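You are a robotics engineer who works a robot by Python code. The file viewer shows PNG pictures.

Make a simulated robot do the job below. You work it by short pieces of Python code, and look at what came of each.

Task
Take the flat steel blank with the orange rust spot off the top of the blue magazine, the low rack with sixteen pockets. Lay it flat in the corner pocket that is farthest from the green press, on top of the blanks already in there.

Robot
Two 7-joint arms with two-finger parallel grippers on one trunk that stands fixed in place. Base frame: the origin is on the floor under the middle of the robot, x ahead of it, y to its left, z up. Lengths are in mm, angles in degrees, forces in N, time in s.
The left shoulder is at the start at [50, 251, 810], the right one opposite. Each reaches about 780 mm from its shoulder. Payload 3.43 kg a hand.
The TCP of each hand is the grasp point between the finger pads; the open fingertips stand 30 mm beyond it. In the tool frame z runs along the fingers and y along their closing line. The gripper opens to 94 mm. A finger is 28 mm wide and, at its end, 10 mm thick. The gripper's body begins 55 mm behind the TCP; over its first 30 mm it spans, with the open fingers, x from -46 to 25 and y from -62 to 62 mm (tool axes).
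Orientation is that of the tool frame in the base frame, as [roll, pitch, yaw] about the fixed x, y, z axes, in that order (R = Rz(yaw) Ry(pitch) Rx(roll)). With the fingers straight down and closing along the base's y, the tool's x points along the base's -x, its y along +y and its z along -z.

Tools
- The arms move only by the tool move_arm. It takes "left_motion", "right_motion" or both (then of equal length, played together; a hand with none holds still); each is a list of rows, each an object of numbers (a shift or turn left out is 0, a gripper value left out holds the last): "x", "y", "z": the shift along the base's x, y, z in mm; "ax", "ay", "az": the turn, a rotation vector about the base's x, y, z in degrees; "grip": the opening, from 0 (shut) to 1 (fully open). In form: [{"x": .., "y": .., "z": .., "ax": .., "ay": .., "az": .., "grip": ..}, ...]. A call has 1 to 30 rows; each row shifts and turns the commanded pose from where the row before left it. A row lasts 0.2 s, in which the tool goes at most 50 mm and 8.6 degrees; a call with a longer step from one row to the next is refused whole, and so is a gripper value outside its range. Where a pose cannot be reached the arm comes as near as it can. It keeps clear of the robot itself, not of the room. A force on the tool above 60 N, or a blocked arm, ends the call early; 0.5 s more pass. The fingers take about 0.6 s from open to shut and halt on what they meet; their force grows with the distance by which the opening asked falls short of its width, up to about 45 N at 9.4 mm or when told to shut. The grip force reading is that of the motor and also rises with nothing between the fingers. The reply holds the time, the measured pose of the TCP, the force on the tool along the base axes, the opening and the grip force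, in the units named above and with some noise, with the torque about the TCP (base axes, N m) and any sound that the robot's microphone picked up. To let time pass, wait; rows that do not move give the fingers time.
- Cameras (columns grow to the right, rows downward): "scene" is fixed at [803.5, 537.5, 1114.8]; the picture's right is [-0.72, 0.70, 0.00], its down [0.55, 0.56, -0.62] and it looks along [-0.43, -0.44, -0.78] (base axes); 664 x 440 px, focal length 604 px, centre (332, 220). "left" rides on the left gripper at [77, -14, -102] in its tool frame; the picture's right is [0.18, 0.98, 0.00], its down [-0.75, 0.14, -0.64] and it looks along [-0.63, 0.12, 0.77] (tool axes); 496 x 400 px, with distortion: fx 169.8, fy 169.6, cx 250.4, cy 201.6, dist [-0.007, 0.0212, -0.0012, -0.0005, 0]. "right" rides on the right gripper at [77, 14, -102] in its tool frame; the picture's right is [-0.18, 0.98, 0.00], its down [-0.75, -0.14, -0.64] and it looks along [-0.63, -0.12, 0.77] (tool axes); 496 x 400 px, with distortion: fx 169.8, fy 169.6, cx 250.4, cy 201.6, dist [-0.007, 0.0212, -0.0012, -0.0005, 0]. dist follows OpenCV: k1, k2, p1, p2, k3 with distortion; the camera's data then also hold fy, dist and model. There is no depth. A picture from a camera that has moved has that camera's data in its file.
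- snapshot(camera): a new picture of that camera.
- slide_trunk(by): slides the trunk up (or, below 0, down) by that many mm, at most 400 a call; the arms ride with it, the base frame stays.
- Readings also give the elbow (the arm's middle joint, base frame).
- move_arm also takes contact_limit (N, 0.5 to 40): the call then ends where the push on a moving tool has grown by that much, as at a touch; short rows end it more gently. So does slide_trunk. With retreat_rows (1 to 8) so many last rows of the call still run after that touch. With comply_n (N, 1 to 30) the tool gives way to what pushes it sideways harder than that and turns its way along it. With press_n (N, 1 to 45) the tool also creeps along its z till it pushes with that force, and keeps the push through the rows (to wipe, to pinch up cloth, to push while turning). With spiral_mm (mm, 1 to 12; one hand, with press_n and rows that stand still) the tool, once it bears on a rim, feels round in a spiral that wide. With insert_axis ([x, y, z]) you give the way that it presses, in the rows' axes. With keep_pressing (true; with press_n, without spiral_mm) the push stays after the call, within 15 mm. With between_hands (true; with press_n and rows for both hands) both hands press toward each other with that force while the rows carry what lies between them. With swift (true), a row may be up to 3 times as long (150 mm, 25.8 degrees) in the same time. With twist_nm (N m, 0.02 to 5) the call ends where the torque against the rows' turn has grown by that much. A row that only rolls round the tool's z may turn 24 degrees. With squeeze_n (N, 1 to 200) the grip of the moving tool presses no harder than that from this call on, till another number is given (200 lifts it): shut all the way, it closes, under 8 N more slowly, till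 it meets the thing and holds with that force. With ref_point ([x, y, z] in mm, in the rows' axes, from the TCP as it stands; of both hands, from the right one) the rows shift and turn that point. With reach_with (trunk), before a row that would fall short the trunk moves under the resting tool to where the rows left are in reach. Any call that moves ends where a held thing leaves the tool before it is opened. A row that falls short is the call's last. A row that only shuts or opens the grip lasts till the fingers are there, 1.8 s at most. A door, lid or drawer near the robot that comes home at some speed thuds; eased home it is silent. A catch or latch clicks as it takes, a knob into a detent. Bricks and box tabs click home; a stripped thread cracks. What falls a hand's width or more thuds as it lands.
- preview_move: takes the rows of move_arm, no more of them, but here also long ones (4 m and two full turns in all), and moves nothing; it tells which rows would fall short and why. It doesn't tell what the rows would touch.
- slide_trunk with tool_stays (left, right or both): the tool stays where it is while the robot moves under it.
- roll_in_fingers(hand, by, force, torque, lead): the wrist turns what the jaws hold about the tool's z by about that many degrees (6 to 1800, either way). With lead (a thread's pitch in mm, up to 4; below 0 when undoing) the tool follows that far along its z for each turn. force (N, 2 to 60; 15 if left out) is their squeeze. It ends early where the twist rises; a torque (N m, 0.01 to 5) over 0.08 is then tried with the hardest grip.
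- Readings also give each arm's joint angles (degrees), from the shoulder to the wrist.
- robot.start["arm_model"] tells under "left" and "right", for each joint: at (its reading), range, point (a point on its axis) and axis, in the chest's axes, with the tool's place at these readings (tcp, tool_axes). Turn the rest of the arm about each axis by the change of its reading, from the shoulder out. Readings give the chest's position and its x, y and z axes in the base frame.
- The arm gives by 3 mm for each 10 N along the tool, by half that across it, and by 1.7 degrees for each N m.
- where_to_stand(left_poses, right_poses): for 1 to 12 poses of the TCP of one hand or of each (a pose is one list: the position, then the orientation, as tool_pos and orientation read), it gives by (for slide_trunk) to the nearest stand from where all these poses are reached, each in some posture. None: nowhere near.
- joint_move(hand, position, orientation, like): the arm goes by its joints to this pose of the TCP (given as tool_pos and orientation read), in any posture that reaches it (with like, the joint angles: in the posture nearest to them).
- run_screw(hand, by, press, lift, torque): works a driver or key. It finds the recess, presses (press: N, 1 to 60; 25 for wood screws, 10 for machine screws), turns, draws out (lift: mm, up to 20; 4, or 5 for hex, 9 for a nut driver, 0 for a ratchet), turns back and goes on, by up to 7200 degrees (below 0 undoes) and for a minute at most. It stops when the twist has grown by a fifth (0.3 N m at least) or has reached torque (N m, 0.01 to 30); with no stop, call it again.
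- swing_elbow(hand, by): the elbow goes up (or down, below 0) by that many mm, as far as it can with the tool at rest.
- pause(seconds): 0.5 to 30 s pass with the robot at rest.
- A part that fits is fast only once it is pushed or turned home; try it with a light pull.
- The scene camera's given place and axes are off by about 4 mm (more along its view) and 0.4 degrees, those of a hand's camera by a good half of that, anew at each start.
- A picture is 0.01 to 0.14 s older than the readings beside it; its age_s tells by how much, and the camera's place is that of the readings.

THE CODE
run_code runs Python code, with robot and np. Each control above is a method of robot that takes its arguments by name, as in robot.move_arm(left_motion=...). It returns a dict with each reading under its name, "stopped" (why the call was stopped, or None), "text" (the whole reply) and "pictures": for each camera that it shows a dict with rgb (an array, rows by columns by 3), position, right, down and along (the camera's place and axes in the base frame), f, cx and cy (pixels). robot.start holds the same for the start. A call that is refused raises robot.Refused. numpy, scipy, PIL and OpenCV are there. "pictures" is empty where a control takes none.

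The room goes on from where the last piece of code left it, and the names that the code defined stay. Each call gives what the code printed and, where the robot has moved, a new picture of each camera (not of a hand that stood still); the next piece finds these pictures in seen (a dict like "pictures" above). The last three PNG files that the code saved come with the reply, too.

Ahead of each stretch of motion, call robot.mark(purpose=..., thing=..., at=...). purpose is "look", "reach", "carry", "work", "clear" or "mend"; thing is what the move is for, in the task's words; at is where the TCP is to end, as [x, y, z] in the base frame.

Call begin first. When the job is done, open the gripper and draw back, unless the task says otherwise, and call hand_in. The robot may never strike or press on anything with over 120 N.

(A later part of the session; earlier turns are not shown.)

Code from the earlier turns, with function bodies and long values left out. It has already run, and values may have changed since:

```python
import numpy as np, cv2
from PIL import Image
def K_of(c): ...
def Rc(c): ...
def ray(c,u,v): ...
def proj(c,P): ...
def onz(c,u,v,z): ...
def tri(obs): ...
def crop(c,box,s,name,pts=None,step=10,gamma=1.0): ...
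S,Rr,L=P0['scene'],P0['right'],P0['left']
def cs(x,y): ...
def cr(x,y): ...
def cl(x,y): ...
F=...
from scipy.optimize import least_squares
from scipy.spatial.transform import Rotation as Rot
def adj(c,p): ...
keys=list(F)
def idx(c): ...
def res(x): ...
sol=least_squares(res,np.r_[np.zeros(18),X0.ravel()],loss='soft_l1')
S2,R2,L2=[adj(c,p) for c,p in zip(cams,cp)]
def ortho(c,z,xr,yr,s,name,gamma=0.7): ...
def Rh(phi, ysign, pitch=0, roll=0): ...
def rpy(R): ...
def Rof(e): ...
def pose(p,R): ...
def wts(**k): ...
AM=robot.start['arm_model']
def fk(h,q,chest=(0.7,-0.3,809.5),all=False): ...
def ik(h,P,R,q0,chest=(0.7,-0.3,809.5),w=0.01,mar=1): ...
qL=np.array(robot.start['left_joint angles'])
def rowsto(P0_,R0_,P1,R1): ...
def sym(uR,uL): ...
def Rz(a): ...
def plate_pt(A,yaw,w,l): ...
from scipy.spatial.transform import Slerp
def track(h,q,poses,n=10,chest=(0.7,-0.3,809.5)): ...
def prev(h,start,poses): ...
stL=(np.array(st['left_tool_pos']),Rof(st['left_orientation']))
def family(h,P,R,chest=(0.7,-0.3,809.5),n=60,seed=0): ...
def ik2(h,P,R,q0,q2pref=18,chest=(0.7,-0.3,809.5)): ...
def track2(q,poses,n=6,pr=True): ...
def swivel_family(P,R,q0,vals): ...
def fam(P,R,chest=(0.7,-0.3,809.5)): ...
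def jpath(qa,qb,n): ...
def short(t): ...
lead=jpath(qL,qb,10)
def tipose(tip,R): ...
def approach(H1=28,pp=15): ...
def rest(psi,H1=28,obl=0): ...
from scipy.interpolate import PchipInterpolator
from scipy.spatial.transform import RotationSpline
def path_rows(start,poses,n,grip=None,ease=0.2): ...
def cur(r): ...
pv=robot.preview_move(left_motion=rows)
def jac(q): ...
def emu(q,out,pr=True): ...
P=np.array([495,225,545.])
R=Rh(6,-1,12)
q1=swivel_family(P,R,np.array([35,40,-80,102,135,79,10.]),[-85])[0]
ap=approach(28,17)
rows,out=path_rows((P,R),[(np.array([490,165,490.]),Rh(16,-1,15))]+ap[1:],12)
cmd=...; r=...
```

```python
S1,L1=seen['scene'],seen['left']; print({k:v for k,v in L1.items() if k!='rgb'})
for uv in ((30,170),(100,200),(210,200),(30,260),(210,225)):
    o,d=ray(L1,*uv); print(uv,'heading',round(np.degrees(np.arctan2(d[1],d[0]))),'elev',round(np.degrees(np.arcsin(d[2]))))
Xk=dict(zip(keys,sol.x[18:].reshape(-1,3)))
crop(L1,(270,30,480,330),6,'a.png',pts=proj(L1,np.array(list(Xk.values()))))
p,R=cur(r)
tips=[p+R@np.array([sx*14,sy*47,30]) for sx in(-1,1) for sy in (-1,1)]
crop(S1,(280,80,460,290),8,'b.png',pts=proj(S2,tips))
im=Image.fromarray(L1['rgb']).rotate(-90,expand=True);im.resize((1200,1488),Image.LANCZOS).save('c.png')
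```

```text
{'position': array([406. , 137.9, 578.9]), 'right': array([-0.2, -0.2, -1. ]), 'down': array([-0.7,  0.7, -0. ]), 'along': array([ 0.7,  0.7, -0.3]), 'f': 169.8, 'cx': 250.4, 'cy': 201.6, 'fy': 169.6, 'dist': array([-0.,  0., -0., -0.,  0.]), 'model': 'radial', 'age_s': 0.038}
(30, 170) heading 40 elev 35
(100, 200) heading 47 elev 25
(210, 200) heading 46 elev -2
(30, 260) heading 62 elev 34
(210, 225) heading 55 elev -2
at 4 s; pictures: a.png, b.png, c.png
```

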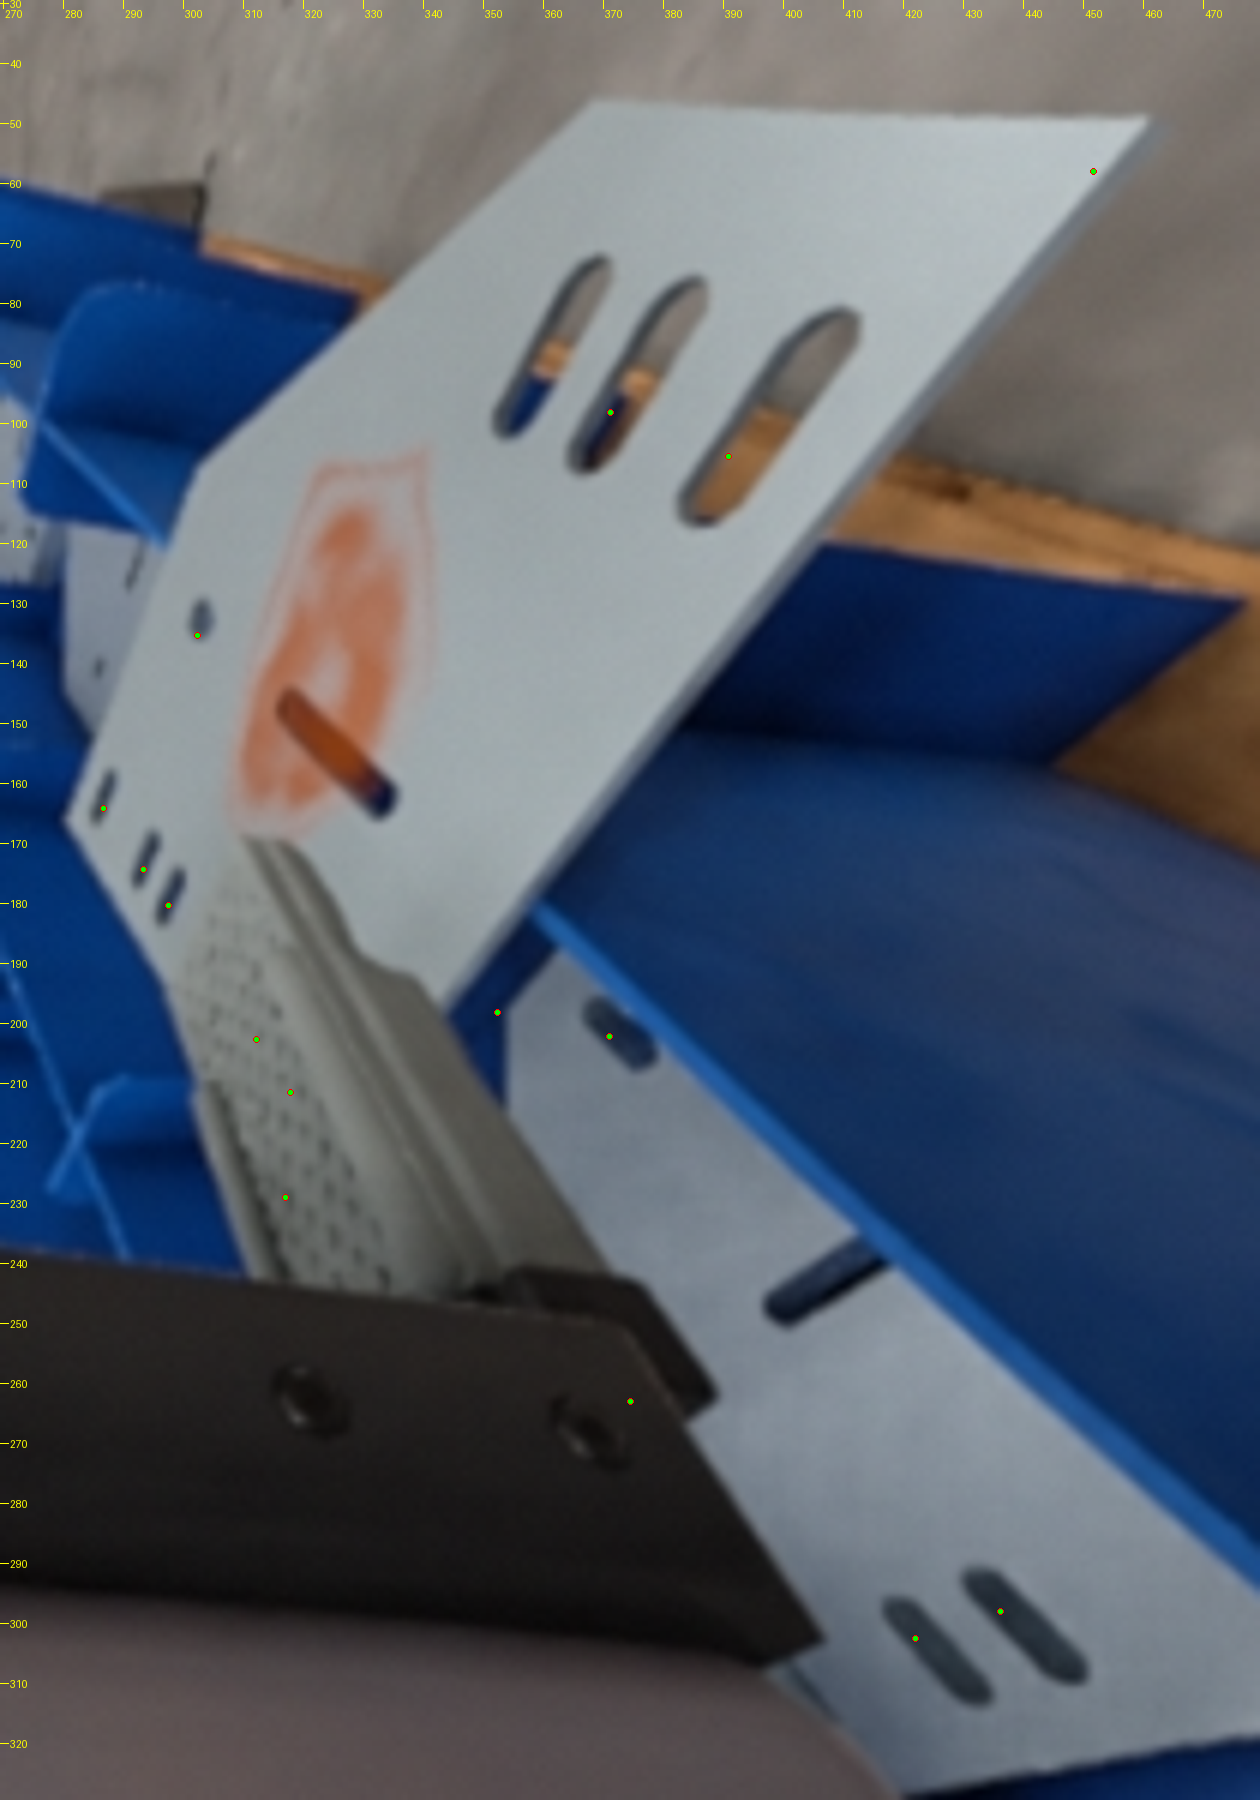

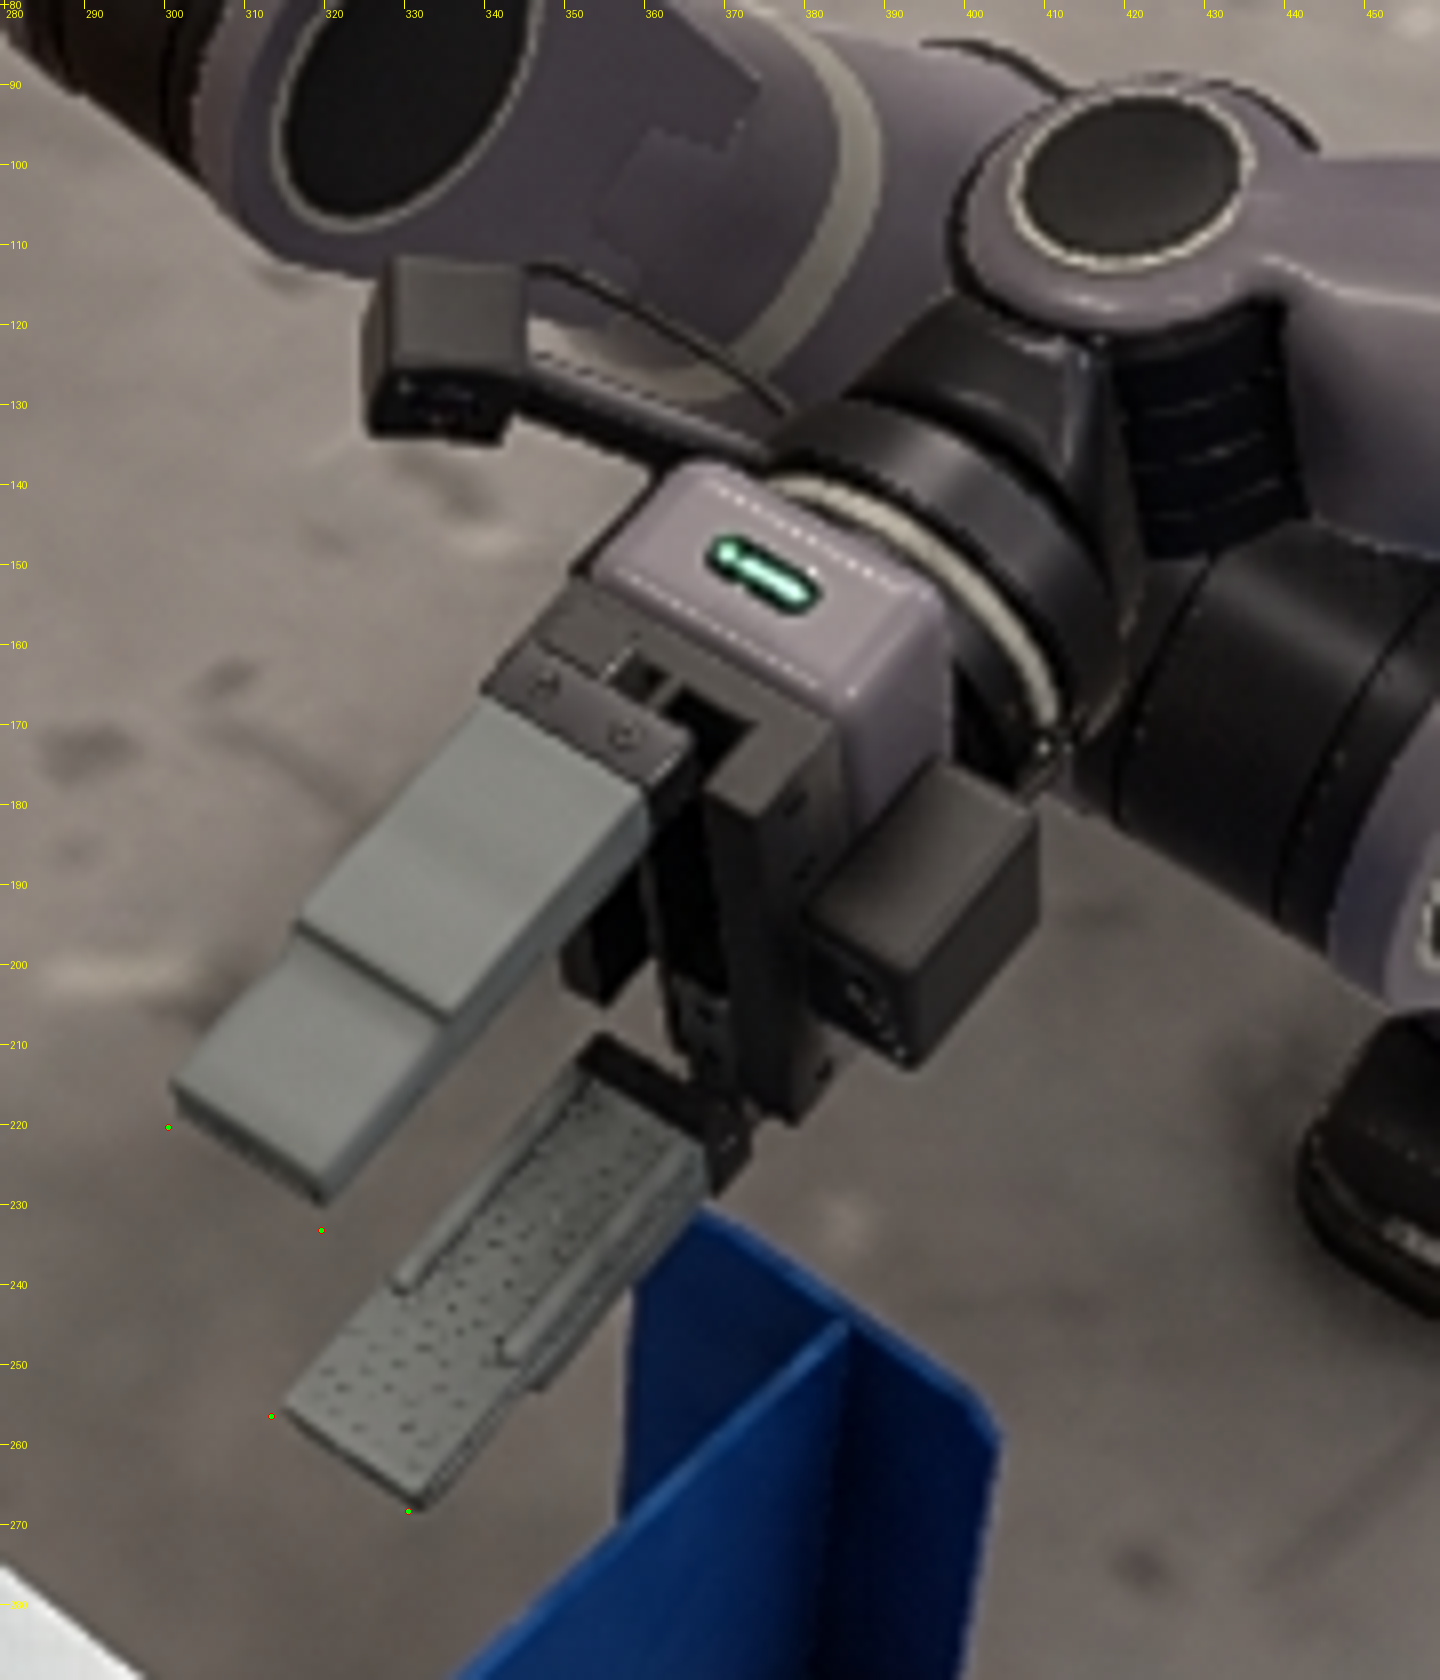

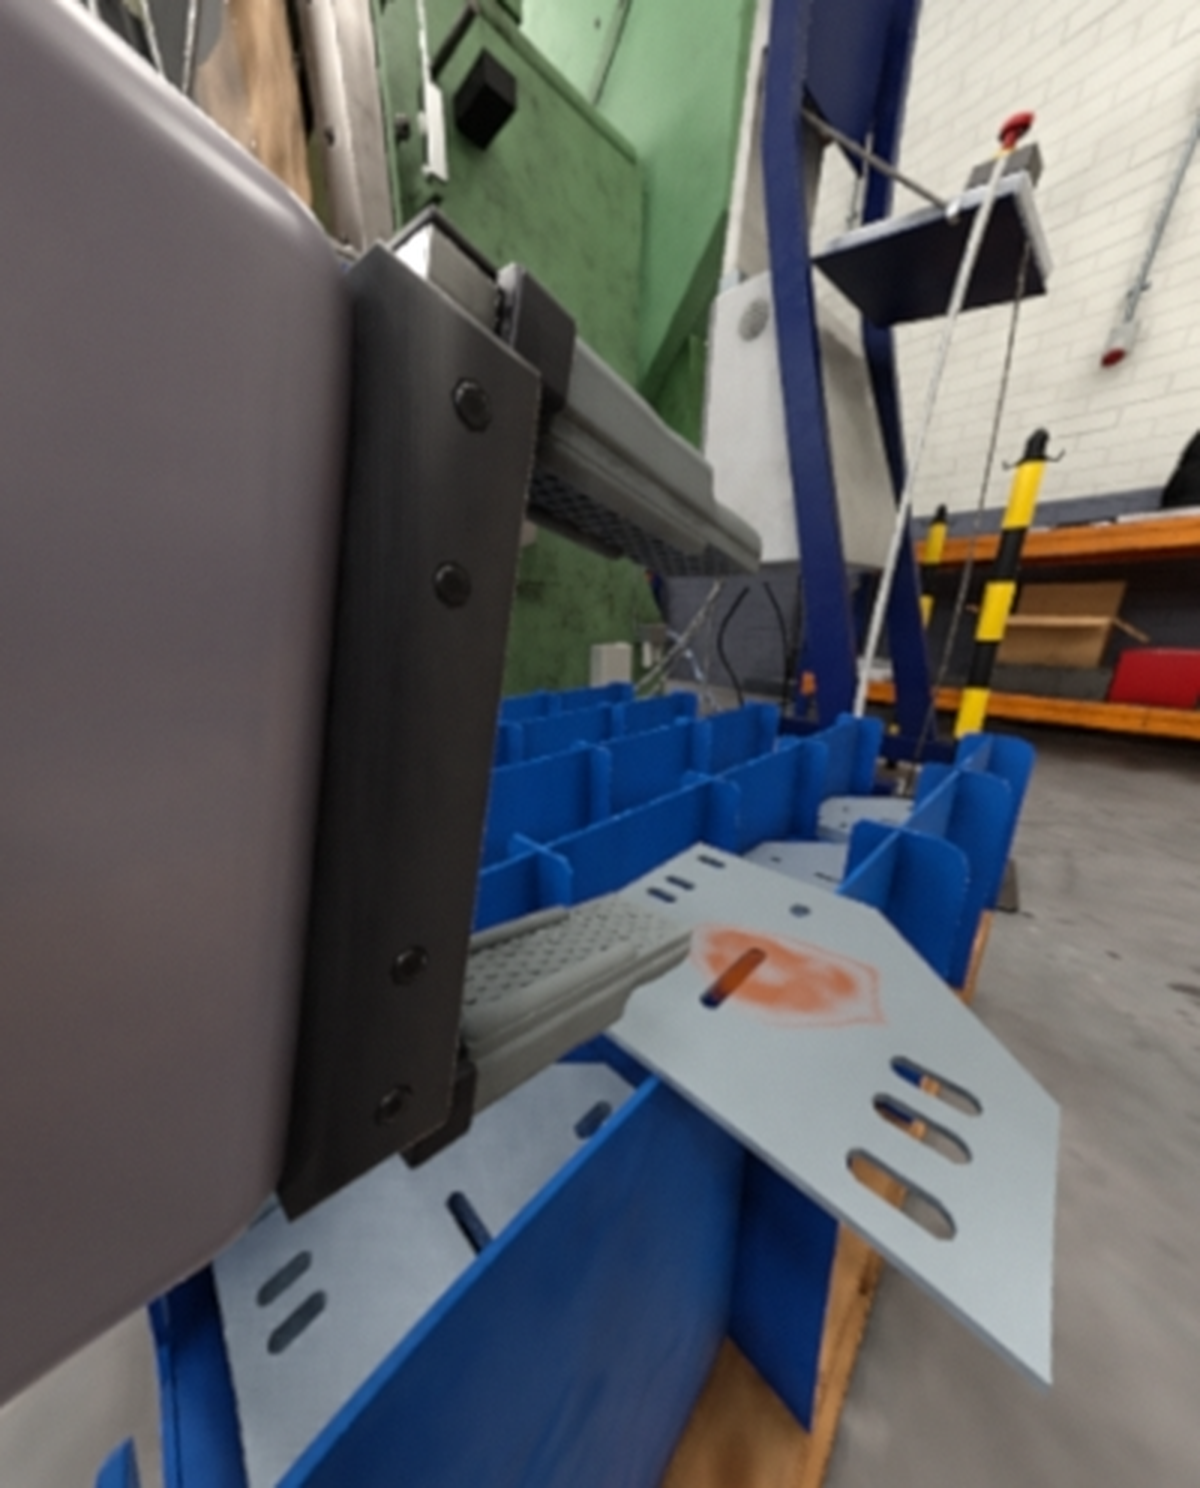

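```python
def c1(x,y): return (L1,x/6+270-.5,y/6+30-.5)
F['A']=F['A'][:2]+[c1(1148,116)]
F['E']=[cs(168,483),c1(591,100)];F['D']=[cs(120,961),c1(199,468)];F['C']=[cr(920,1495),c1(65,820)]
F['s3']=[cs(332,508),c1(552,346)]
for k,xy in dict(s1=(768,417),s2=(638,374),h=(201,619),t5=(103,797),t4=(146,860),t3=(171,896),ps3=(620,1033),pE=(507,1015),p3=(1025,1625),p4=(937,1651)).items(): F[k]=[o for o in F[k] if o[0] is not L1]+[c1(*xy)]
keys=list(F)
def adjl(c,p):  # correction in the camera's own axes
    c2=dict(c); R0=Rc(c); R=R0@Rot.from_rotvec(np.radians(p[3:6])).as_matrix()
    c2['position']=np.array(c['position'])+R0@p[:3]; c2['right'],c2['down'],c2['along']=R.T; return c2
def build(x):
    cp=x[:36].reshape(6,6)
    return {id(S):adjl(S,cp[0]),id(Rr):adjl(Rr,cp[1]),id(L):adjl(adjl(L,cp[2]),cp[3]),id(L1):adjl(adjl(L1,cp[2]),cp[4])},cp
X0=np.array([tri(F[k])[0] for k in keys])
def res(x):
    cc,cp=build(x); zb,zs=x[36:38]; X=x[38:].reshape(-1,3); r=[]
    for k,P in zip(keys,X):
        for c,u,v in F[k]: r+=list((proj(cc[id(c)],P)[0]-[u,v])/(0.35 if k[0] not in 'J' else 1.0))
        if k[0]=='p': r.append((P[2]-zs)/.2)
        elif k[0]!='J': r.append((P[2]-zb)/.2)
    r+=list(cp[0]/[3,3,5,.35,.35,.35])+list(cp[1]/[2,2,2.5,.25,.25,.25])+list(cp[2]/[2,2,2.5,.25,.25,.25])+list(cp[3]/[.5,.5,.5,.1,.1,.1])+list(cp[4]/[.5,.5,.5,.1,.1,.1])+list(cp[5])
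    return np.array(r)
sol=least_squares(res,np.r_[np.zeros(36),413,293,X0.ravel()],loss='soft_l1')
cc,cp=build(sol.x); print(np.round(cp,2).tolist(),sol.x[36:38],np.sqrt(np.mean(sol.fun**2)))
Xk=dict(zip(keys,sol.x[38:].reshape(-1,3)))
for k in keys: print(k,Xk[k],[np.round(proj(cc[id(c)],Xk[k])[0]-[u,v],1).tolist() for c,u,v in F[k]])
S2=cc[id(S)]
print(proj(S2,tips))
```

```text
[[-0.89, -0.4, -0.77, 0.01, 0.28, 0.14], [0.54, 1.19, -2.99, 0.27, -0.19, 0.13], [-1.05, 0.02, 7.57, -0.06, 0.19, -0.09], [-0.12, -0.06, -0.01, 0.05, -0.05, -0.04], [0.05, 0.06, 0.11, -0.06, 0.1, 0.02], [-0.0, 0.0, -0.0, 0.0, -0.0, -0.0]] [415.6 295.2] 0.7396170448317856
A [535.9 130.5 415.5] [[0.5, -0.0], [1.1, 0.3], [-0.0, -0.2]]
B [526.2 323.1 415.5] [[0.0, -0.2], [0.1, 0.1], [-0.1, 1.0]]
s1 [550.6 161.3 415.5] [[-0.0, -0.8], [-0.1, -0.0], [-0.2, 0.0]]
s2 [576.6 162.7 415.5] [[-0.1, -0.7], [0.0, -0.0], [-0.2, 0.1]]
t1 [544.  303.9 415.5] [[-0.2, -0.2], [0.3, 0.1], [0.2, 0.0]]
t2 [562.6 304.9 415.5] [[-0.2, -0.2], [0.3, 0.2], [0.1, -0.1]]
t3 [620.  307.8 415.6] [[-0.2, -0.0], [-0.1, 0.1], [0.2, -0.2], [-0.0, 0.2]]
t4 [638.8 308.9 415.6] [[-0.0, 0.1], [-0.3, -0.2], [0.1, 0.1]]
t5 [674.4 310.7 415.7] [[-0.0, 0.2], [-0.3, -0.2], [0.6, 0.1]]
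h [664.1 245.1 415.7] [[-0.0, 0.3], [-0.3, -0.2], [0.5, 0.1]]
p2 [423.7 269.6 295.2] [[0.0, 0.0], [-0.1, 0.0]]
p3 [421.  327.  295.3] [[0.0, 0.3], [-0.0, -0.0], [-0.2, -0.0], [0.0, 0.0]]
p4 [419.9 345.8 295.3] [[0.0, 0.4], [-0.3, -0.1], [0.0, -0.0], [0.0, 0.1]]
ph [483.7 370.7 295.2] [[-0.2, 0.1], [0.1, -0.1], [0.0, -0.2]]
ps3 [564.5 304.7 295.2] [[0.0, -0.3], [-0.2, 0.1], [-0.4, 0.0]]
pE [595.4 326.9 295.2] [[0.6, -0.0], [-0.6, -0.1], [-0.4, -0.8]]
J1 [391.4 227.4 410.6] [[-0.8, 0.7], [0.1, -0.6], [-0.4, 0.3]]
J2 [382.5 401.6 410.7] [[-0.2, -0.0], [0.2, -0.0]]
E [620.7 135.1 415.7] [[0.2, 0.8], [0.1, -0.1]]
D [696.4 216.8 415.7] [[0.2, 0.3], [0.7, -0.2]]
C [692.8 333.3 415.6] [[-0.0, 0.3], [0.3, 0.2]]
s3 [597.8 163.9 415.5] [[-0.1, -0.3], [-0.2, 0.1]]
[[320.  233.9]
 [330.9 269.2]
 [300.9 221.1]
 [313.6 257.3]]
at 4 s; pictures: none, as the robot has not moved
```

```python
A0=np.array([536,130.5,414.]); yaw0=-2.95
gtip=plate_pt(A0,yaw0,38,30); ap=approach(28,14)
rows,out=path_rows(cmd,[(np.array([490,165,488.]),Rh(16,-1,14))]+ap[1:3],8,grip=np.r_[np.linspace(.9,.45,6),.45,.45],ease=.25)
rows2,out2=path_rows(out[-1],ap[3:],5)
pv=robot.preview_move(left_motion=rows+rows2);print(pv['text'])
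if 'every row' in pv['text']:
    r=robot.move_arm(left_motion=rows);print(r['text']);cmd=out[-1];print(cmd[0],rpy(cmd[1]))
```

```text
max step 29.0 3.5
max step 16.3 3.3
every row is in reach
t: 5.8
left_tool_pos: [488.5, 110.5, 420.5]
left_orientation: [-104.0, -0.1, -62.2]
left_contact_force: [1.2, -0.5, 0.6]
left_moment: [0.03, -0.02, -0.01]
left_opening: 42.1
left_grip_force: 0.1
left_joint angles: [32.8, 8.0, -80.8, 73.1, 140.3, 91.9, 16.8]
left_elbow: [211.7, 274.8, 560.3]
right_tool_pos: [470.1, -0.3, 649.2]
right_orientation: [179.9, -0.1, 179.8]
right_contact_force: [-0.2, 1.0, 0.7]
right_moment: [0.01, -0.01, 0.01]
right_opening: 93.9
right_grip_force: 0.0
right_joint angles: [80.1, 3.5, -69.6, 74.9, -105.3, 106.0, -112.5]
right_elbow: [345.9, -252.5, 764.9]
left joints allow a turn about the tool's z of: [200.0, 0.0]
trunk travel left (down, up): [-25.0, 407.0]
chest position: [-0.8, -0.6, 810.1]
chest axes: [[1.0, 0.0, 0.0], [0.0, 1.0, 0.0], [0.0, 0.0, 1.0]]
[488.  112.  421.3] [-104.    0.  -62.]
at 6 s; pictures: scene, left
```

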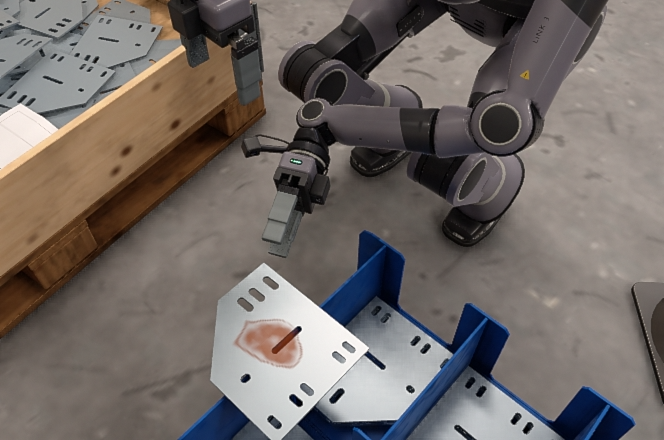

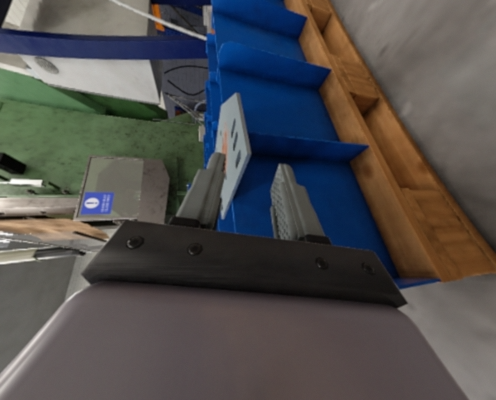

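```python
L3=seen['left']; L3c=adjl(L3,cp[2]); p,R=cur(r)
tips=[p+R@np.array([sx*14,sy*21,30]) for sx in(-1,1) for sy in (-1,1)]
pts=[Xk[k] for k in 'ABCDE']+[Xk[k]-[0,0,3] for k in 'ABE']+tips
print(proj(L3c,pts));print(proj(L3,pts))
crop(L3,(190,80,330,240),10,'a.png',pts=proj(L3c,pts))
crop(seen['scene'],(220,100,360,300),8,'b.png',pts=proj(S2,tips))
```

```text
[[243.6 155.4]
 [219.8 219.7]
 [214.5 150.9]
 [220.5 106.4]
 [233.9  94.1]
 [246.7 155.7]
 [221.4 219.7]
 [236.5  94.6]
 [224.9 181.9]
 [270.2 188.9]
 [228.1 152.8]
 [279.  161.8]]
[[243.3 157.8]
 [220.6 219.5]
 [215.2 152.2]
 [221.1 109.1]
 [234.1  98.6]
 [246.3 157.9]
 [222.1 219.5]
 [236.6  99. ]
 [225.5 183.1]
 [268.7 189.6]
 [228.5 155.6]
 [276.9 163.9]]
at 6 s; pictures: a.png, b.png
```

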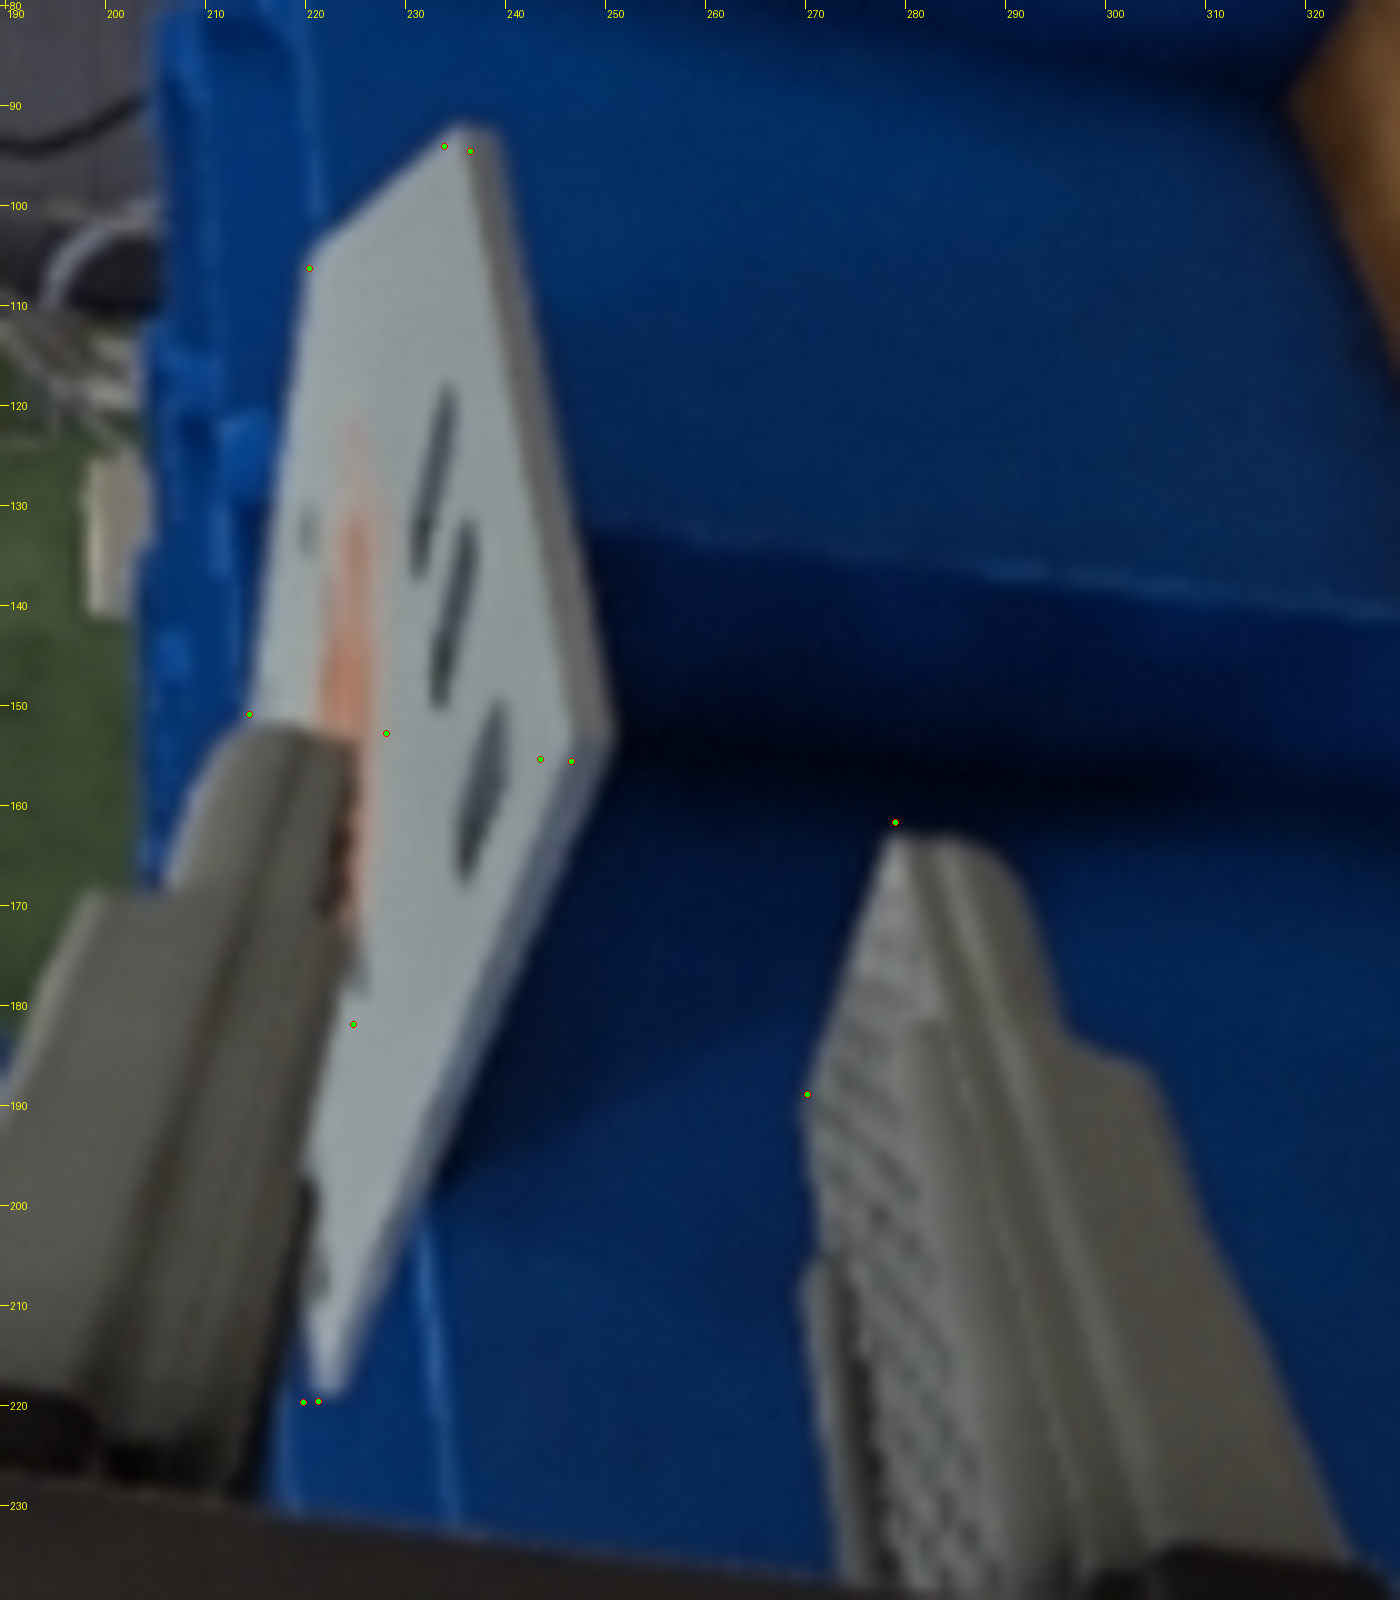

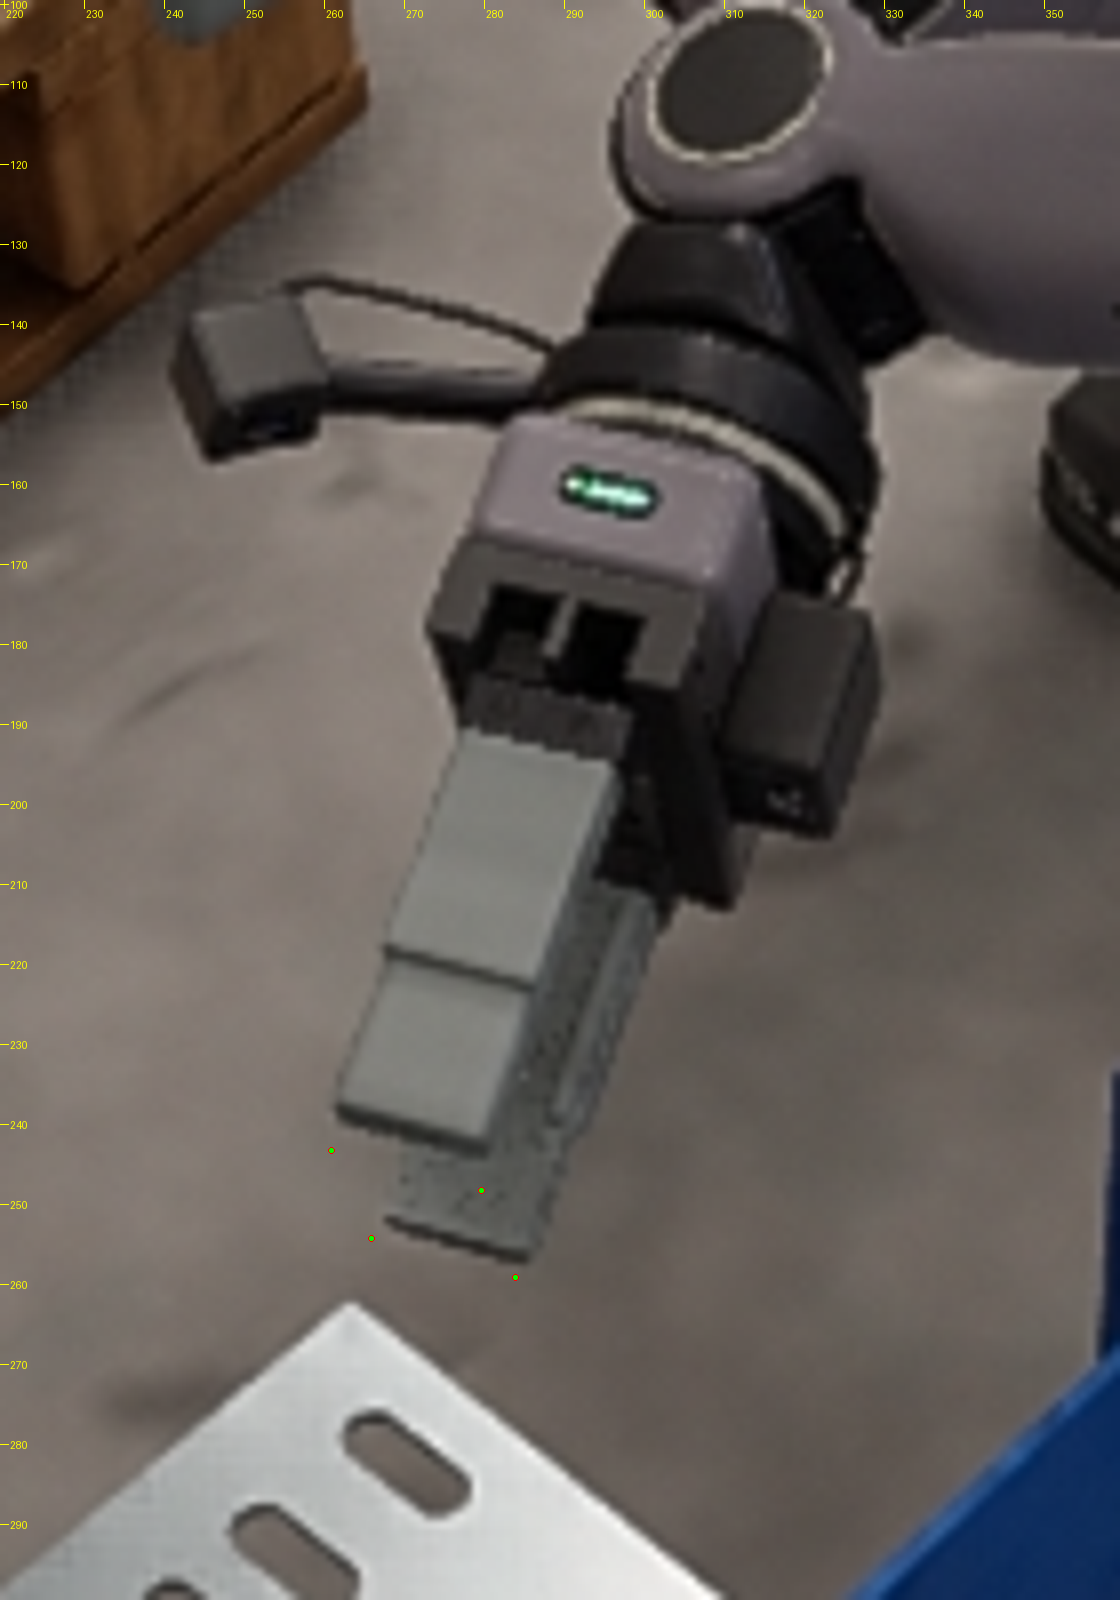

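```python
def c3(x,y): return (L3,x/10+190-.5,y/10+80-.5)
for k,xy in dict(A=(572,738),E=(458,125),D=(312,252)).items(): F[k]=[o for o in F[k] if o[0] is not L3]+[c3(*xy)]
pose1=(np.array([495.3,225.6,545.0]),Rof([-101.7,-0.1,-84.0])); pose3=cur(r); pose0=stL
# (camera, pose, side x, side y, opening, u, v)
TIP=[(L3,pose3,1,-1,42.1)+c3(352,742)[1:],(L3,pose3,1,1,42.1)+c3(885,832)[1:],(L3,pose3,-1,1,42.1)+c3(800,1100)[1:],
(L,pose0,1,1,93.9)+cl(1495,795)[1:],(L,pose0,-1,1,93.9)+cl(1380,1040)[1:],
(S,pose1,1,1,93.9,282/8+279.5,1407/8+79.5),(S,pose1,-1,1,93.9,418/8+279.5,1501/8+79.5),
(S,pose3,1,1,42.1,386/8+219.5,1217/8+99.5),(S,pose3,-1,1,42.1,531/8+219.5,1254/8+99.5)]
def build(x):
    cp=x[:36].reshape(6,6)
    return {id(S):adjl(S,cp[0]),id(Rr):adjl(Rr,cp[1]),id(L):adjl(adjl(L,cp[2]),cp[3]),id(L1):adjl(adjl(L1,cp[2]),cp[4]),id(L3):adjl(adjl(L3,cp[2]),cp[5])},cp
def res(x):
    cc,cp=build(x); zb,zs,tl,tw,tg=x[36:41]; X=x[41:].reshape(-1,3); r=[]
    for c,(p,R),sx,sy,op,u,v in TIP: r+=list((proj(cc[id(c)],p+R@[sx*tw,sy*(op/2+tg),tl])[0]-[u,v])/.5)
    for k,P in zip(keys,X):
        for c,u,v in F[k]: r+=list((proj(cc[id(c)],P)[0]-[u,v])/(0.35 if k[0] not in 'J' else 1.0))
        if k[0]=='p': r.append((P[2]-zs)/.2)
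        elif k[0]!='J': r.append((P[2]-zb)/.2)
    e=[.7,.7,.7,.12,.12,.12]
    r+=list(cp[0]/[3,3,8,.35,.35,.35])+list(cp[1]/[2,2,6,.25,.25,.25])+list(cp[2]/[2,2,6,.25,.25,.25])+list(cp[3]/e)+list(cp[4]/e)+list(cp[5]/e)+[(tl-30)/2,(tw-14)/.5,tg/.5]
    return np.array(r)
sol=least_squares(res,np.r_[np.zeros(36),413,293,30,14,0,np.array([Xk[k] for k in keys]).ravel()],loss='soft_l1')
cc,cp=build(sol.x); print(np.round(cp,2).tolist(),sol.x[36:41],np.sqrt(np.mean(sol.fun**2)));print(sol.fun[:18]*.5)
Xk=dict(zip(keys,sol.x[41:].reshape(-1,3)))
for k in keys: print(k,Xk[k],[np.round(proj(cc[id(c)],Xk[k])[0]-[u,v],1).tolist() for c,u,v in F[k]])
S2=cc[id(S)]
```

```text
[[-1.27, -1.54, -7.86, -0.28, 0.21, 0.05], [-0.31, 2.14, -3.0, 0.25, -0.32, 0.05], [0.09, -0.93, 8.89, -0.07, 0.34, -0.03], [-0.33, -0.1, -0.37, 0.07, -0.12, -0.06], [0.42, -0.02, 0.21, -0.05, 0.12, -0.01], [-0.05, 0.01, 0.2, -0.03, 0.05, 0.07]] [411.3 289.1  29.9  13.6   0.6] 0.7238430946213523
[ 0.2 -0.1 -0.   0.1 -0.1 -0.   0.2 -0.5 -0.2  0.6  0.3 -0.2 -0.1 -0.5
 -0.   0.3 -0.8  0.4]
A [538.7 130.  411.1] [[0.5, -0.0], [1.0, 0.5], [0.0, -0.1], [-0.7, -0.0]]
B [528.3 324.7 411.2] [[0.0, -0.1], [0.1, 0.0], [-0.1, 1.0]]
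s1 [553.5 161.2 411.2] [[0.1, -0.8], [-0.2, 0.1], [-0.2, 0.0]]
s2 [579.8 162.6 411.2] [[-0.1, -0.7], [-0.0, 0.1], [-0.1, 0.1]]
t1 [546.4 305.3 411.3] [[-0.2, -0.2], [0.2, 0.1], [0.2, 0.1]]
t2 [565.2 306.3 411.3] [[-0.2, -0.1], [0.3, 0.1], [0.1, -0.0]]
t3 [623.3 309.2 411.3] [[-0.2, -0.0], [-0.1, 0.0], [0.2, -0.1], [-0.1, 0.3]]
t4 [642.3 310.4 411.4] [[-0.0, 0.1], [-0.3, -0.2], [0.1, 0.1]]
t5 [678.3 312.2 411.4] [[-0.0, 0.2], [-0.3, -0.3], [0.5, 0.2]]
h [668.1 245.9 411.4] [[-0.0, 0.3], [-0.3, -0.2], [0.5, 0.1]]
p2 [425.1 270.8 289.1] [[0.1, 0.0], [-0.1, 0.0]]
p3 [422.  328.8 289.1] [[0.1, 0.2], [0.0, -0.0], [-0.1, -0.1], [0.1, -0.1]]
p4 [421.  347.9 289.2] [[0.1, 0.4], [-0.2, -0.1], [0.1, -0.1], [0.1, -0.0]]
ph [485.5 373.  289.1] [[-0.3, 0.1], [0.1, -0.1], [0.1, -0.2]]
ps3 [567.4 306.4 289. ] [[0.0, -0.3], [-0.2, 0.1], [-0.5, 0.1]]
pE [598.6 328.9 289.1] [[0.6, -0.1], [-0.6, -0.1], [-0.5, -0.8]]
J1 [392.1 228.1 406.5] [[-0.5, 0.6], [0.1, -0.4], [-0.4, 0.3]]
J2 [383.  403.9 406.8] [[-0.2, -0.0], [0.3, -0.0]]
E [624.2 134.6 411.4] [[0.3, 0.7], [0.1, -0.0], [0.2, -0.1]]
D [701.  217.3 411.5] [[0.1, 0.4], [0.6, -0.3], [0.4, 0.1]]
C [696.8 334.9 411.3] [[-0.1, 0.3], [0.2, 0.2]]
s3 [601.2 163.8 411.2] [[-0.1, -0.3], [-0.2, 0.0]]
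at 6 s; pictures: none, as the robot has not moved
```

```python
A0=np.array([538.7,130.,410.]); yaw0=-3.05
gtip=plate_pt(A0,yaw0,39,30); ap=approach(28,14)
rows,out=path_rows(cmd,ap[3:],7,grip=[.45,.45,.42,.38,.33,.28,.25],ease=.3)
pv=robot.preview_move(left_motion=rows);print(pv['text'])
if 'every row' in pv['text']:
    robot.mark(purpose='reach',thing='flat steel blank with the orange rust spot',at=out[-1][0].round().tolist())
    r=robot.move_arm(left_motion=rows);print(r['text']);cmd=out[-1];print(cmd[0],rpy(cmd[1]))
    c=robot.snapshot(camera='left')['pictures']['left']; cc_=adjl(c,cp[2])
    pts=[Xk[k] for k in 'ABCDE']+[Xk[k]-[0,0,4] for k in 'ABE']
    crop(c,(190,60,330,240),8,'a.png',pts=proj(cc_,pts))
```

```text
max step 13.7 2.5
every row is in reach
t: 8.2
left_tool_pos: [552.2, 144.3, 409.7]
left_orientation: [-90.0, 0.0, -62.0]
left_contact_force: [0.2, 0.0, 0.8]
left_moment: [0.02, 0.03, 0.0]
left_opening: 23.9
left_grip_force: 0.1
left_joint angles: [36.8, 0.9, -82.1, 44.3, 129.6, 82.4, 31.9]
left_elbow: [231.2, 236.3, 570.4]
right_tool_pos: [470.2, -0.3, 649.1]
right_orientation: [179.9, -0.1, 179.8]
right_contact_force: [0.6, -0.3, 0.5]
right_moment: [0.0, 0.01, -0.01]
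right_opening: 93.9
right_grip_force: 0.0
right_joint angles: [80.1, 3.5, -69.6, 74.8, -105.3, 106.0, -112.5]
right_elbow: [345.9, -252.5, 764.9]
left joints allow a turn about the tool's z of: [210.0, -90.0]
trunk travel left (down, up): [-25.0, 407.0]
chest position: [-0.8, -0.6, 810.1]
chest axes: [[1.0, 0.0, 0.0], [0.0, 1.0, 0.0], [0.0, 0.0, 1.0]]
[552.8 143.8 410. ] [-90.   0. -62.]
at 8 s; pictures: scene, left, a.png
```

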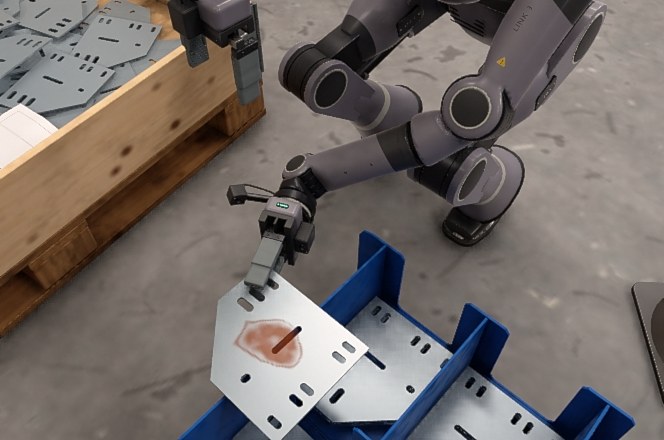

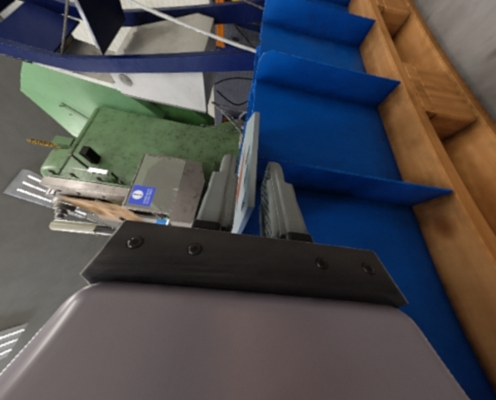

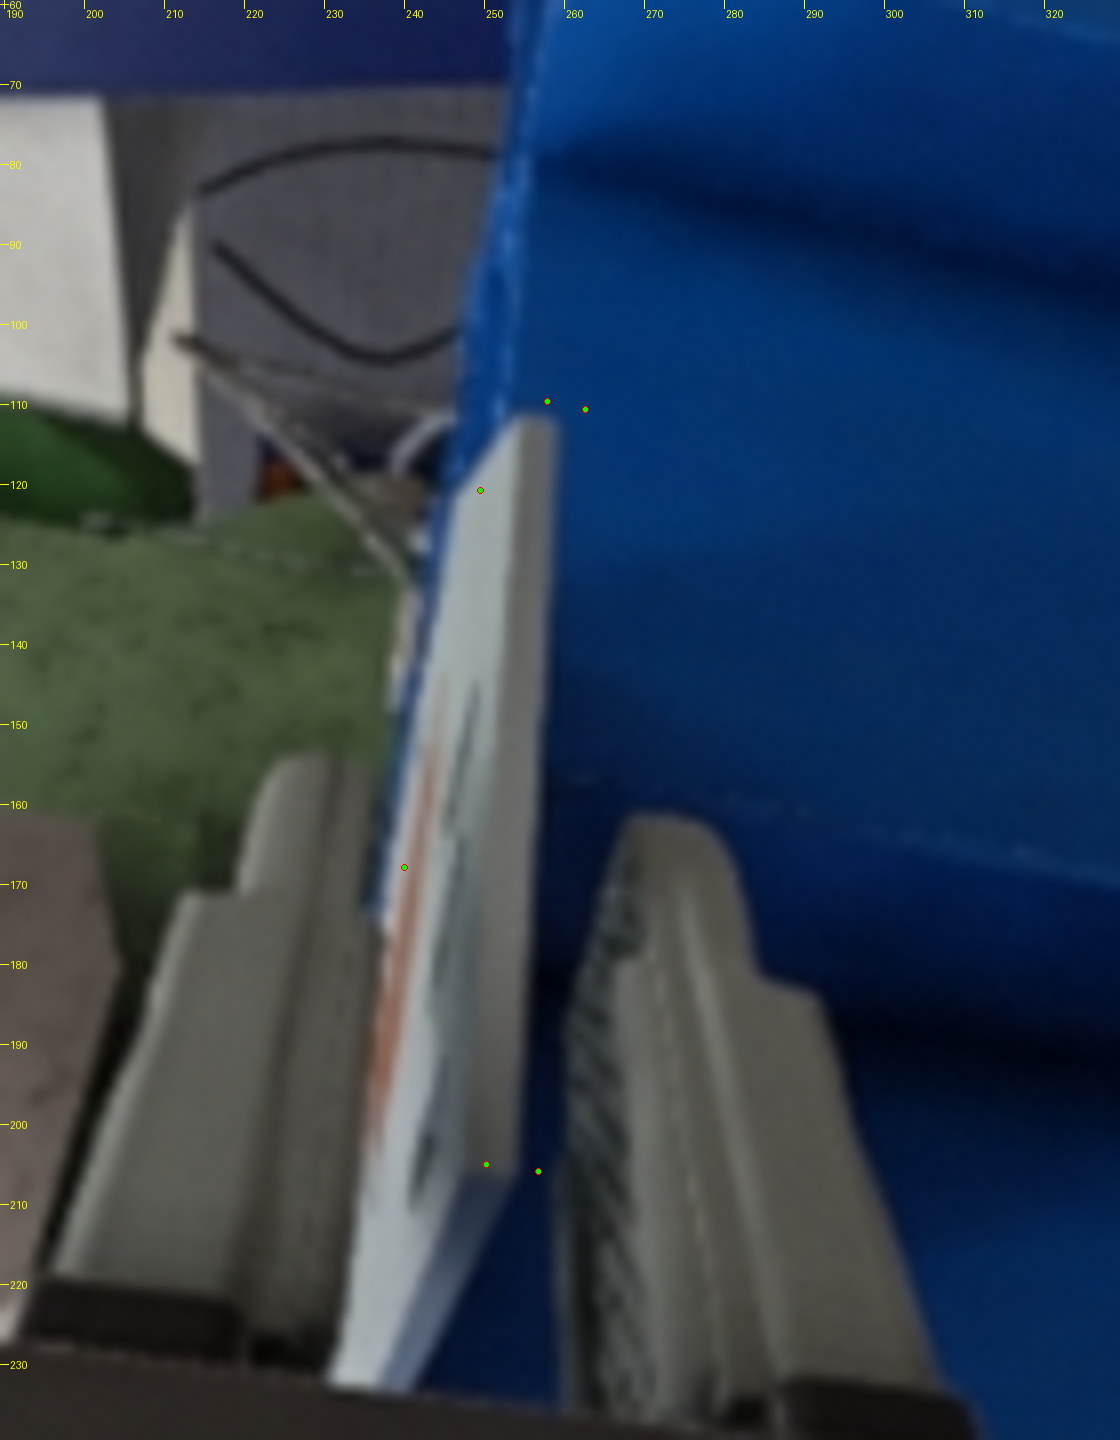

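```python
robot.mark(purpose='reach',thing='flat steel blank with the orange rust spot',at=[553,144,411])
p1=cmd[0]+[0,0,1.3];R1=Rh(28,-1,-0.6)
row=rowsto(cmd[0],cmd[1],p1,R1);row['grip']=0.0
r=robot.move_arm(left_motion=[row,{'grip':0},{'grip':0},{'grip':0}]);cmd=(p1,R1)
def show(r):
    for k in ('stopped','t','left_tool_pos','left_orientation','left_contact_force','left_moment','left_opening','left_grip_force','left_joint angles','left_elbow','chest position'): print(k,r.get(k))
    print([l for l in r['text'].split('\n') if not l.startswith(('left_','right_','t:','chest','trunk'))])
show(r)
```

```text
stopped None
t 9.0
left_tool_pos [553.2, 143.7, 412.0]
left_orientation [-89.6, -0.1, -61.9]
left_contact_force [0.2, 0.0, 0.6]
left_moment [-0.12, 0.01, 0.03]
left_opening 8.2
left_grip_force 45.1
left_joint angles [36.9, 0.8, -82.2, 44.2, 129.4, 82.7, 32.1]
left_elbow [231.2, 236.3, 570.4]
chest position [-0.8, -0.6, 810.1]
["left joints allow a turn about the tool's z of: [210.0, -90.0]"]
at 9 s; pictures: scene, left
```

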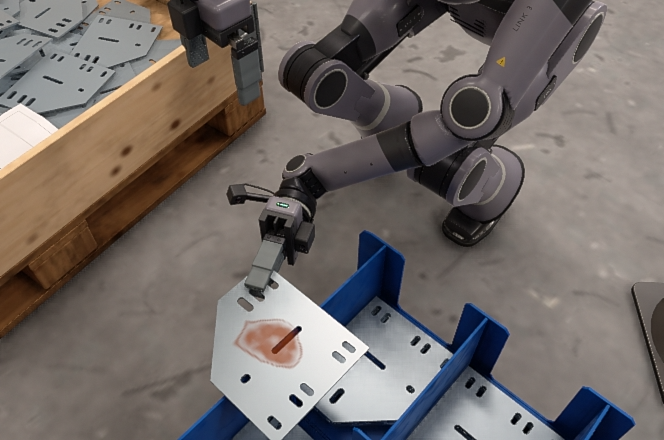

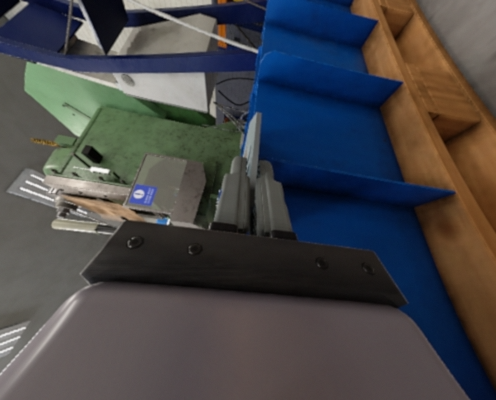

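```python
c=robot.snapshot(camera='left')['pictures']['left']
crop(c,(200,100,310,240),12,'a.png',gamma=.7)
crop(seen['scene'],(220,180,340,320),10,'b.png',gamma=.8)
```

```text
at 9 s; pictures: a.png, b.png
```

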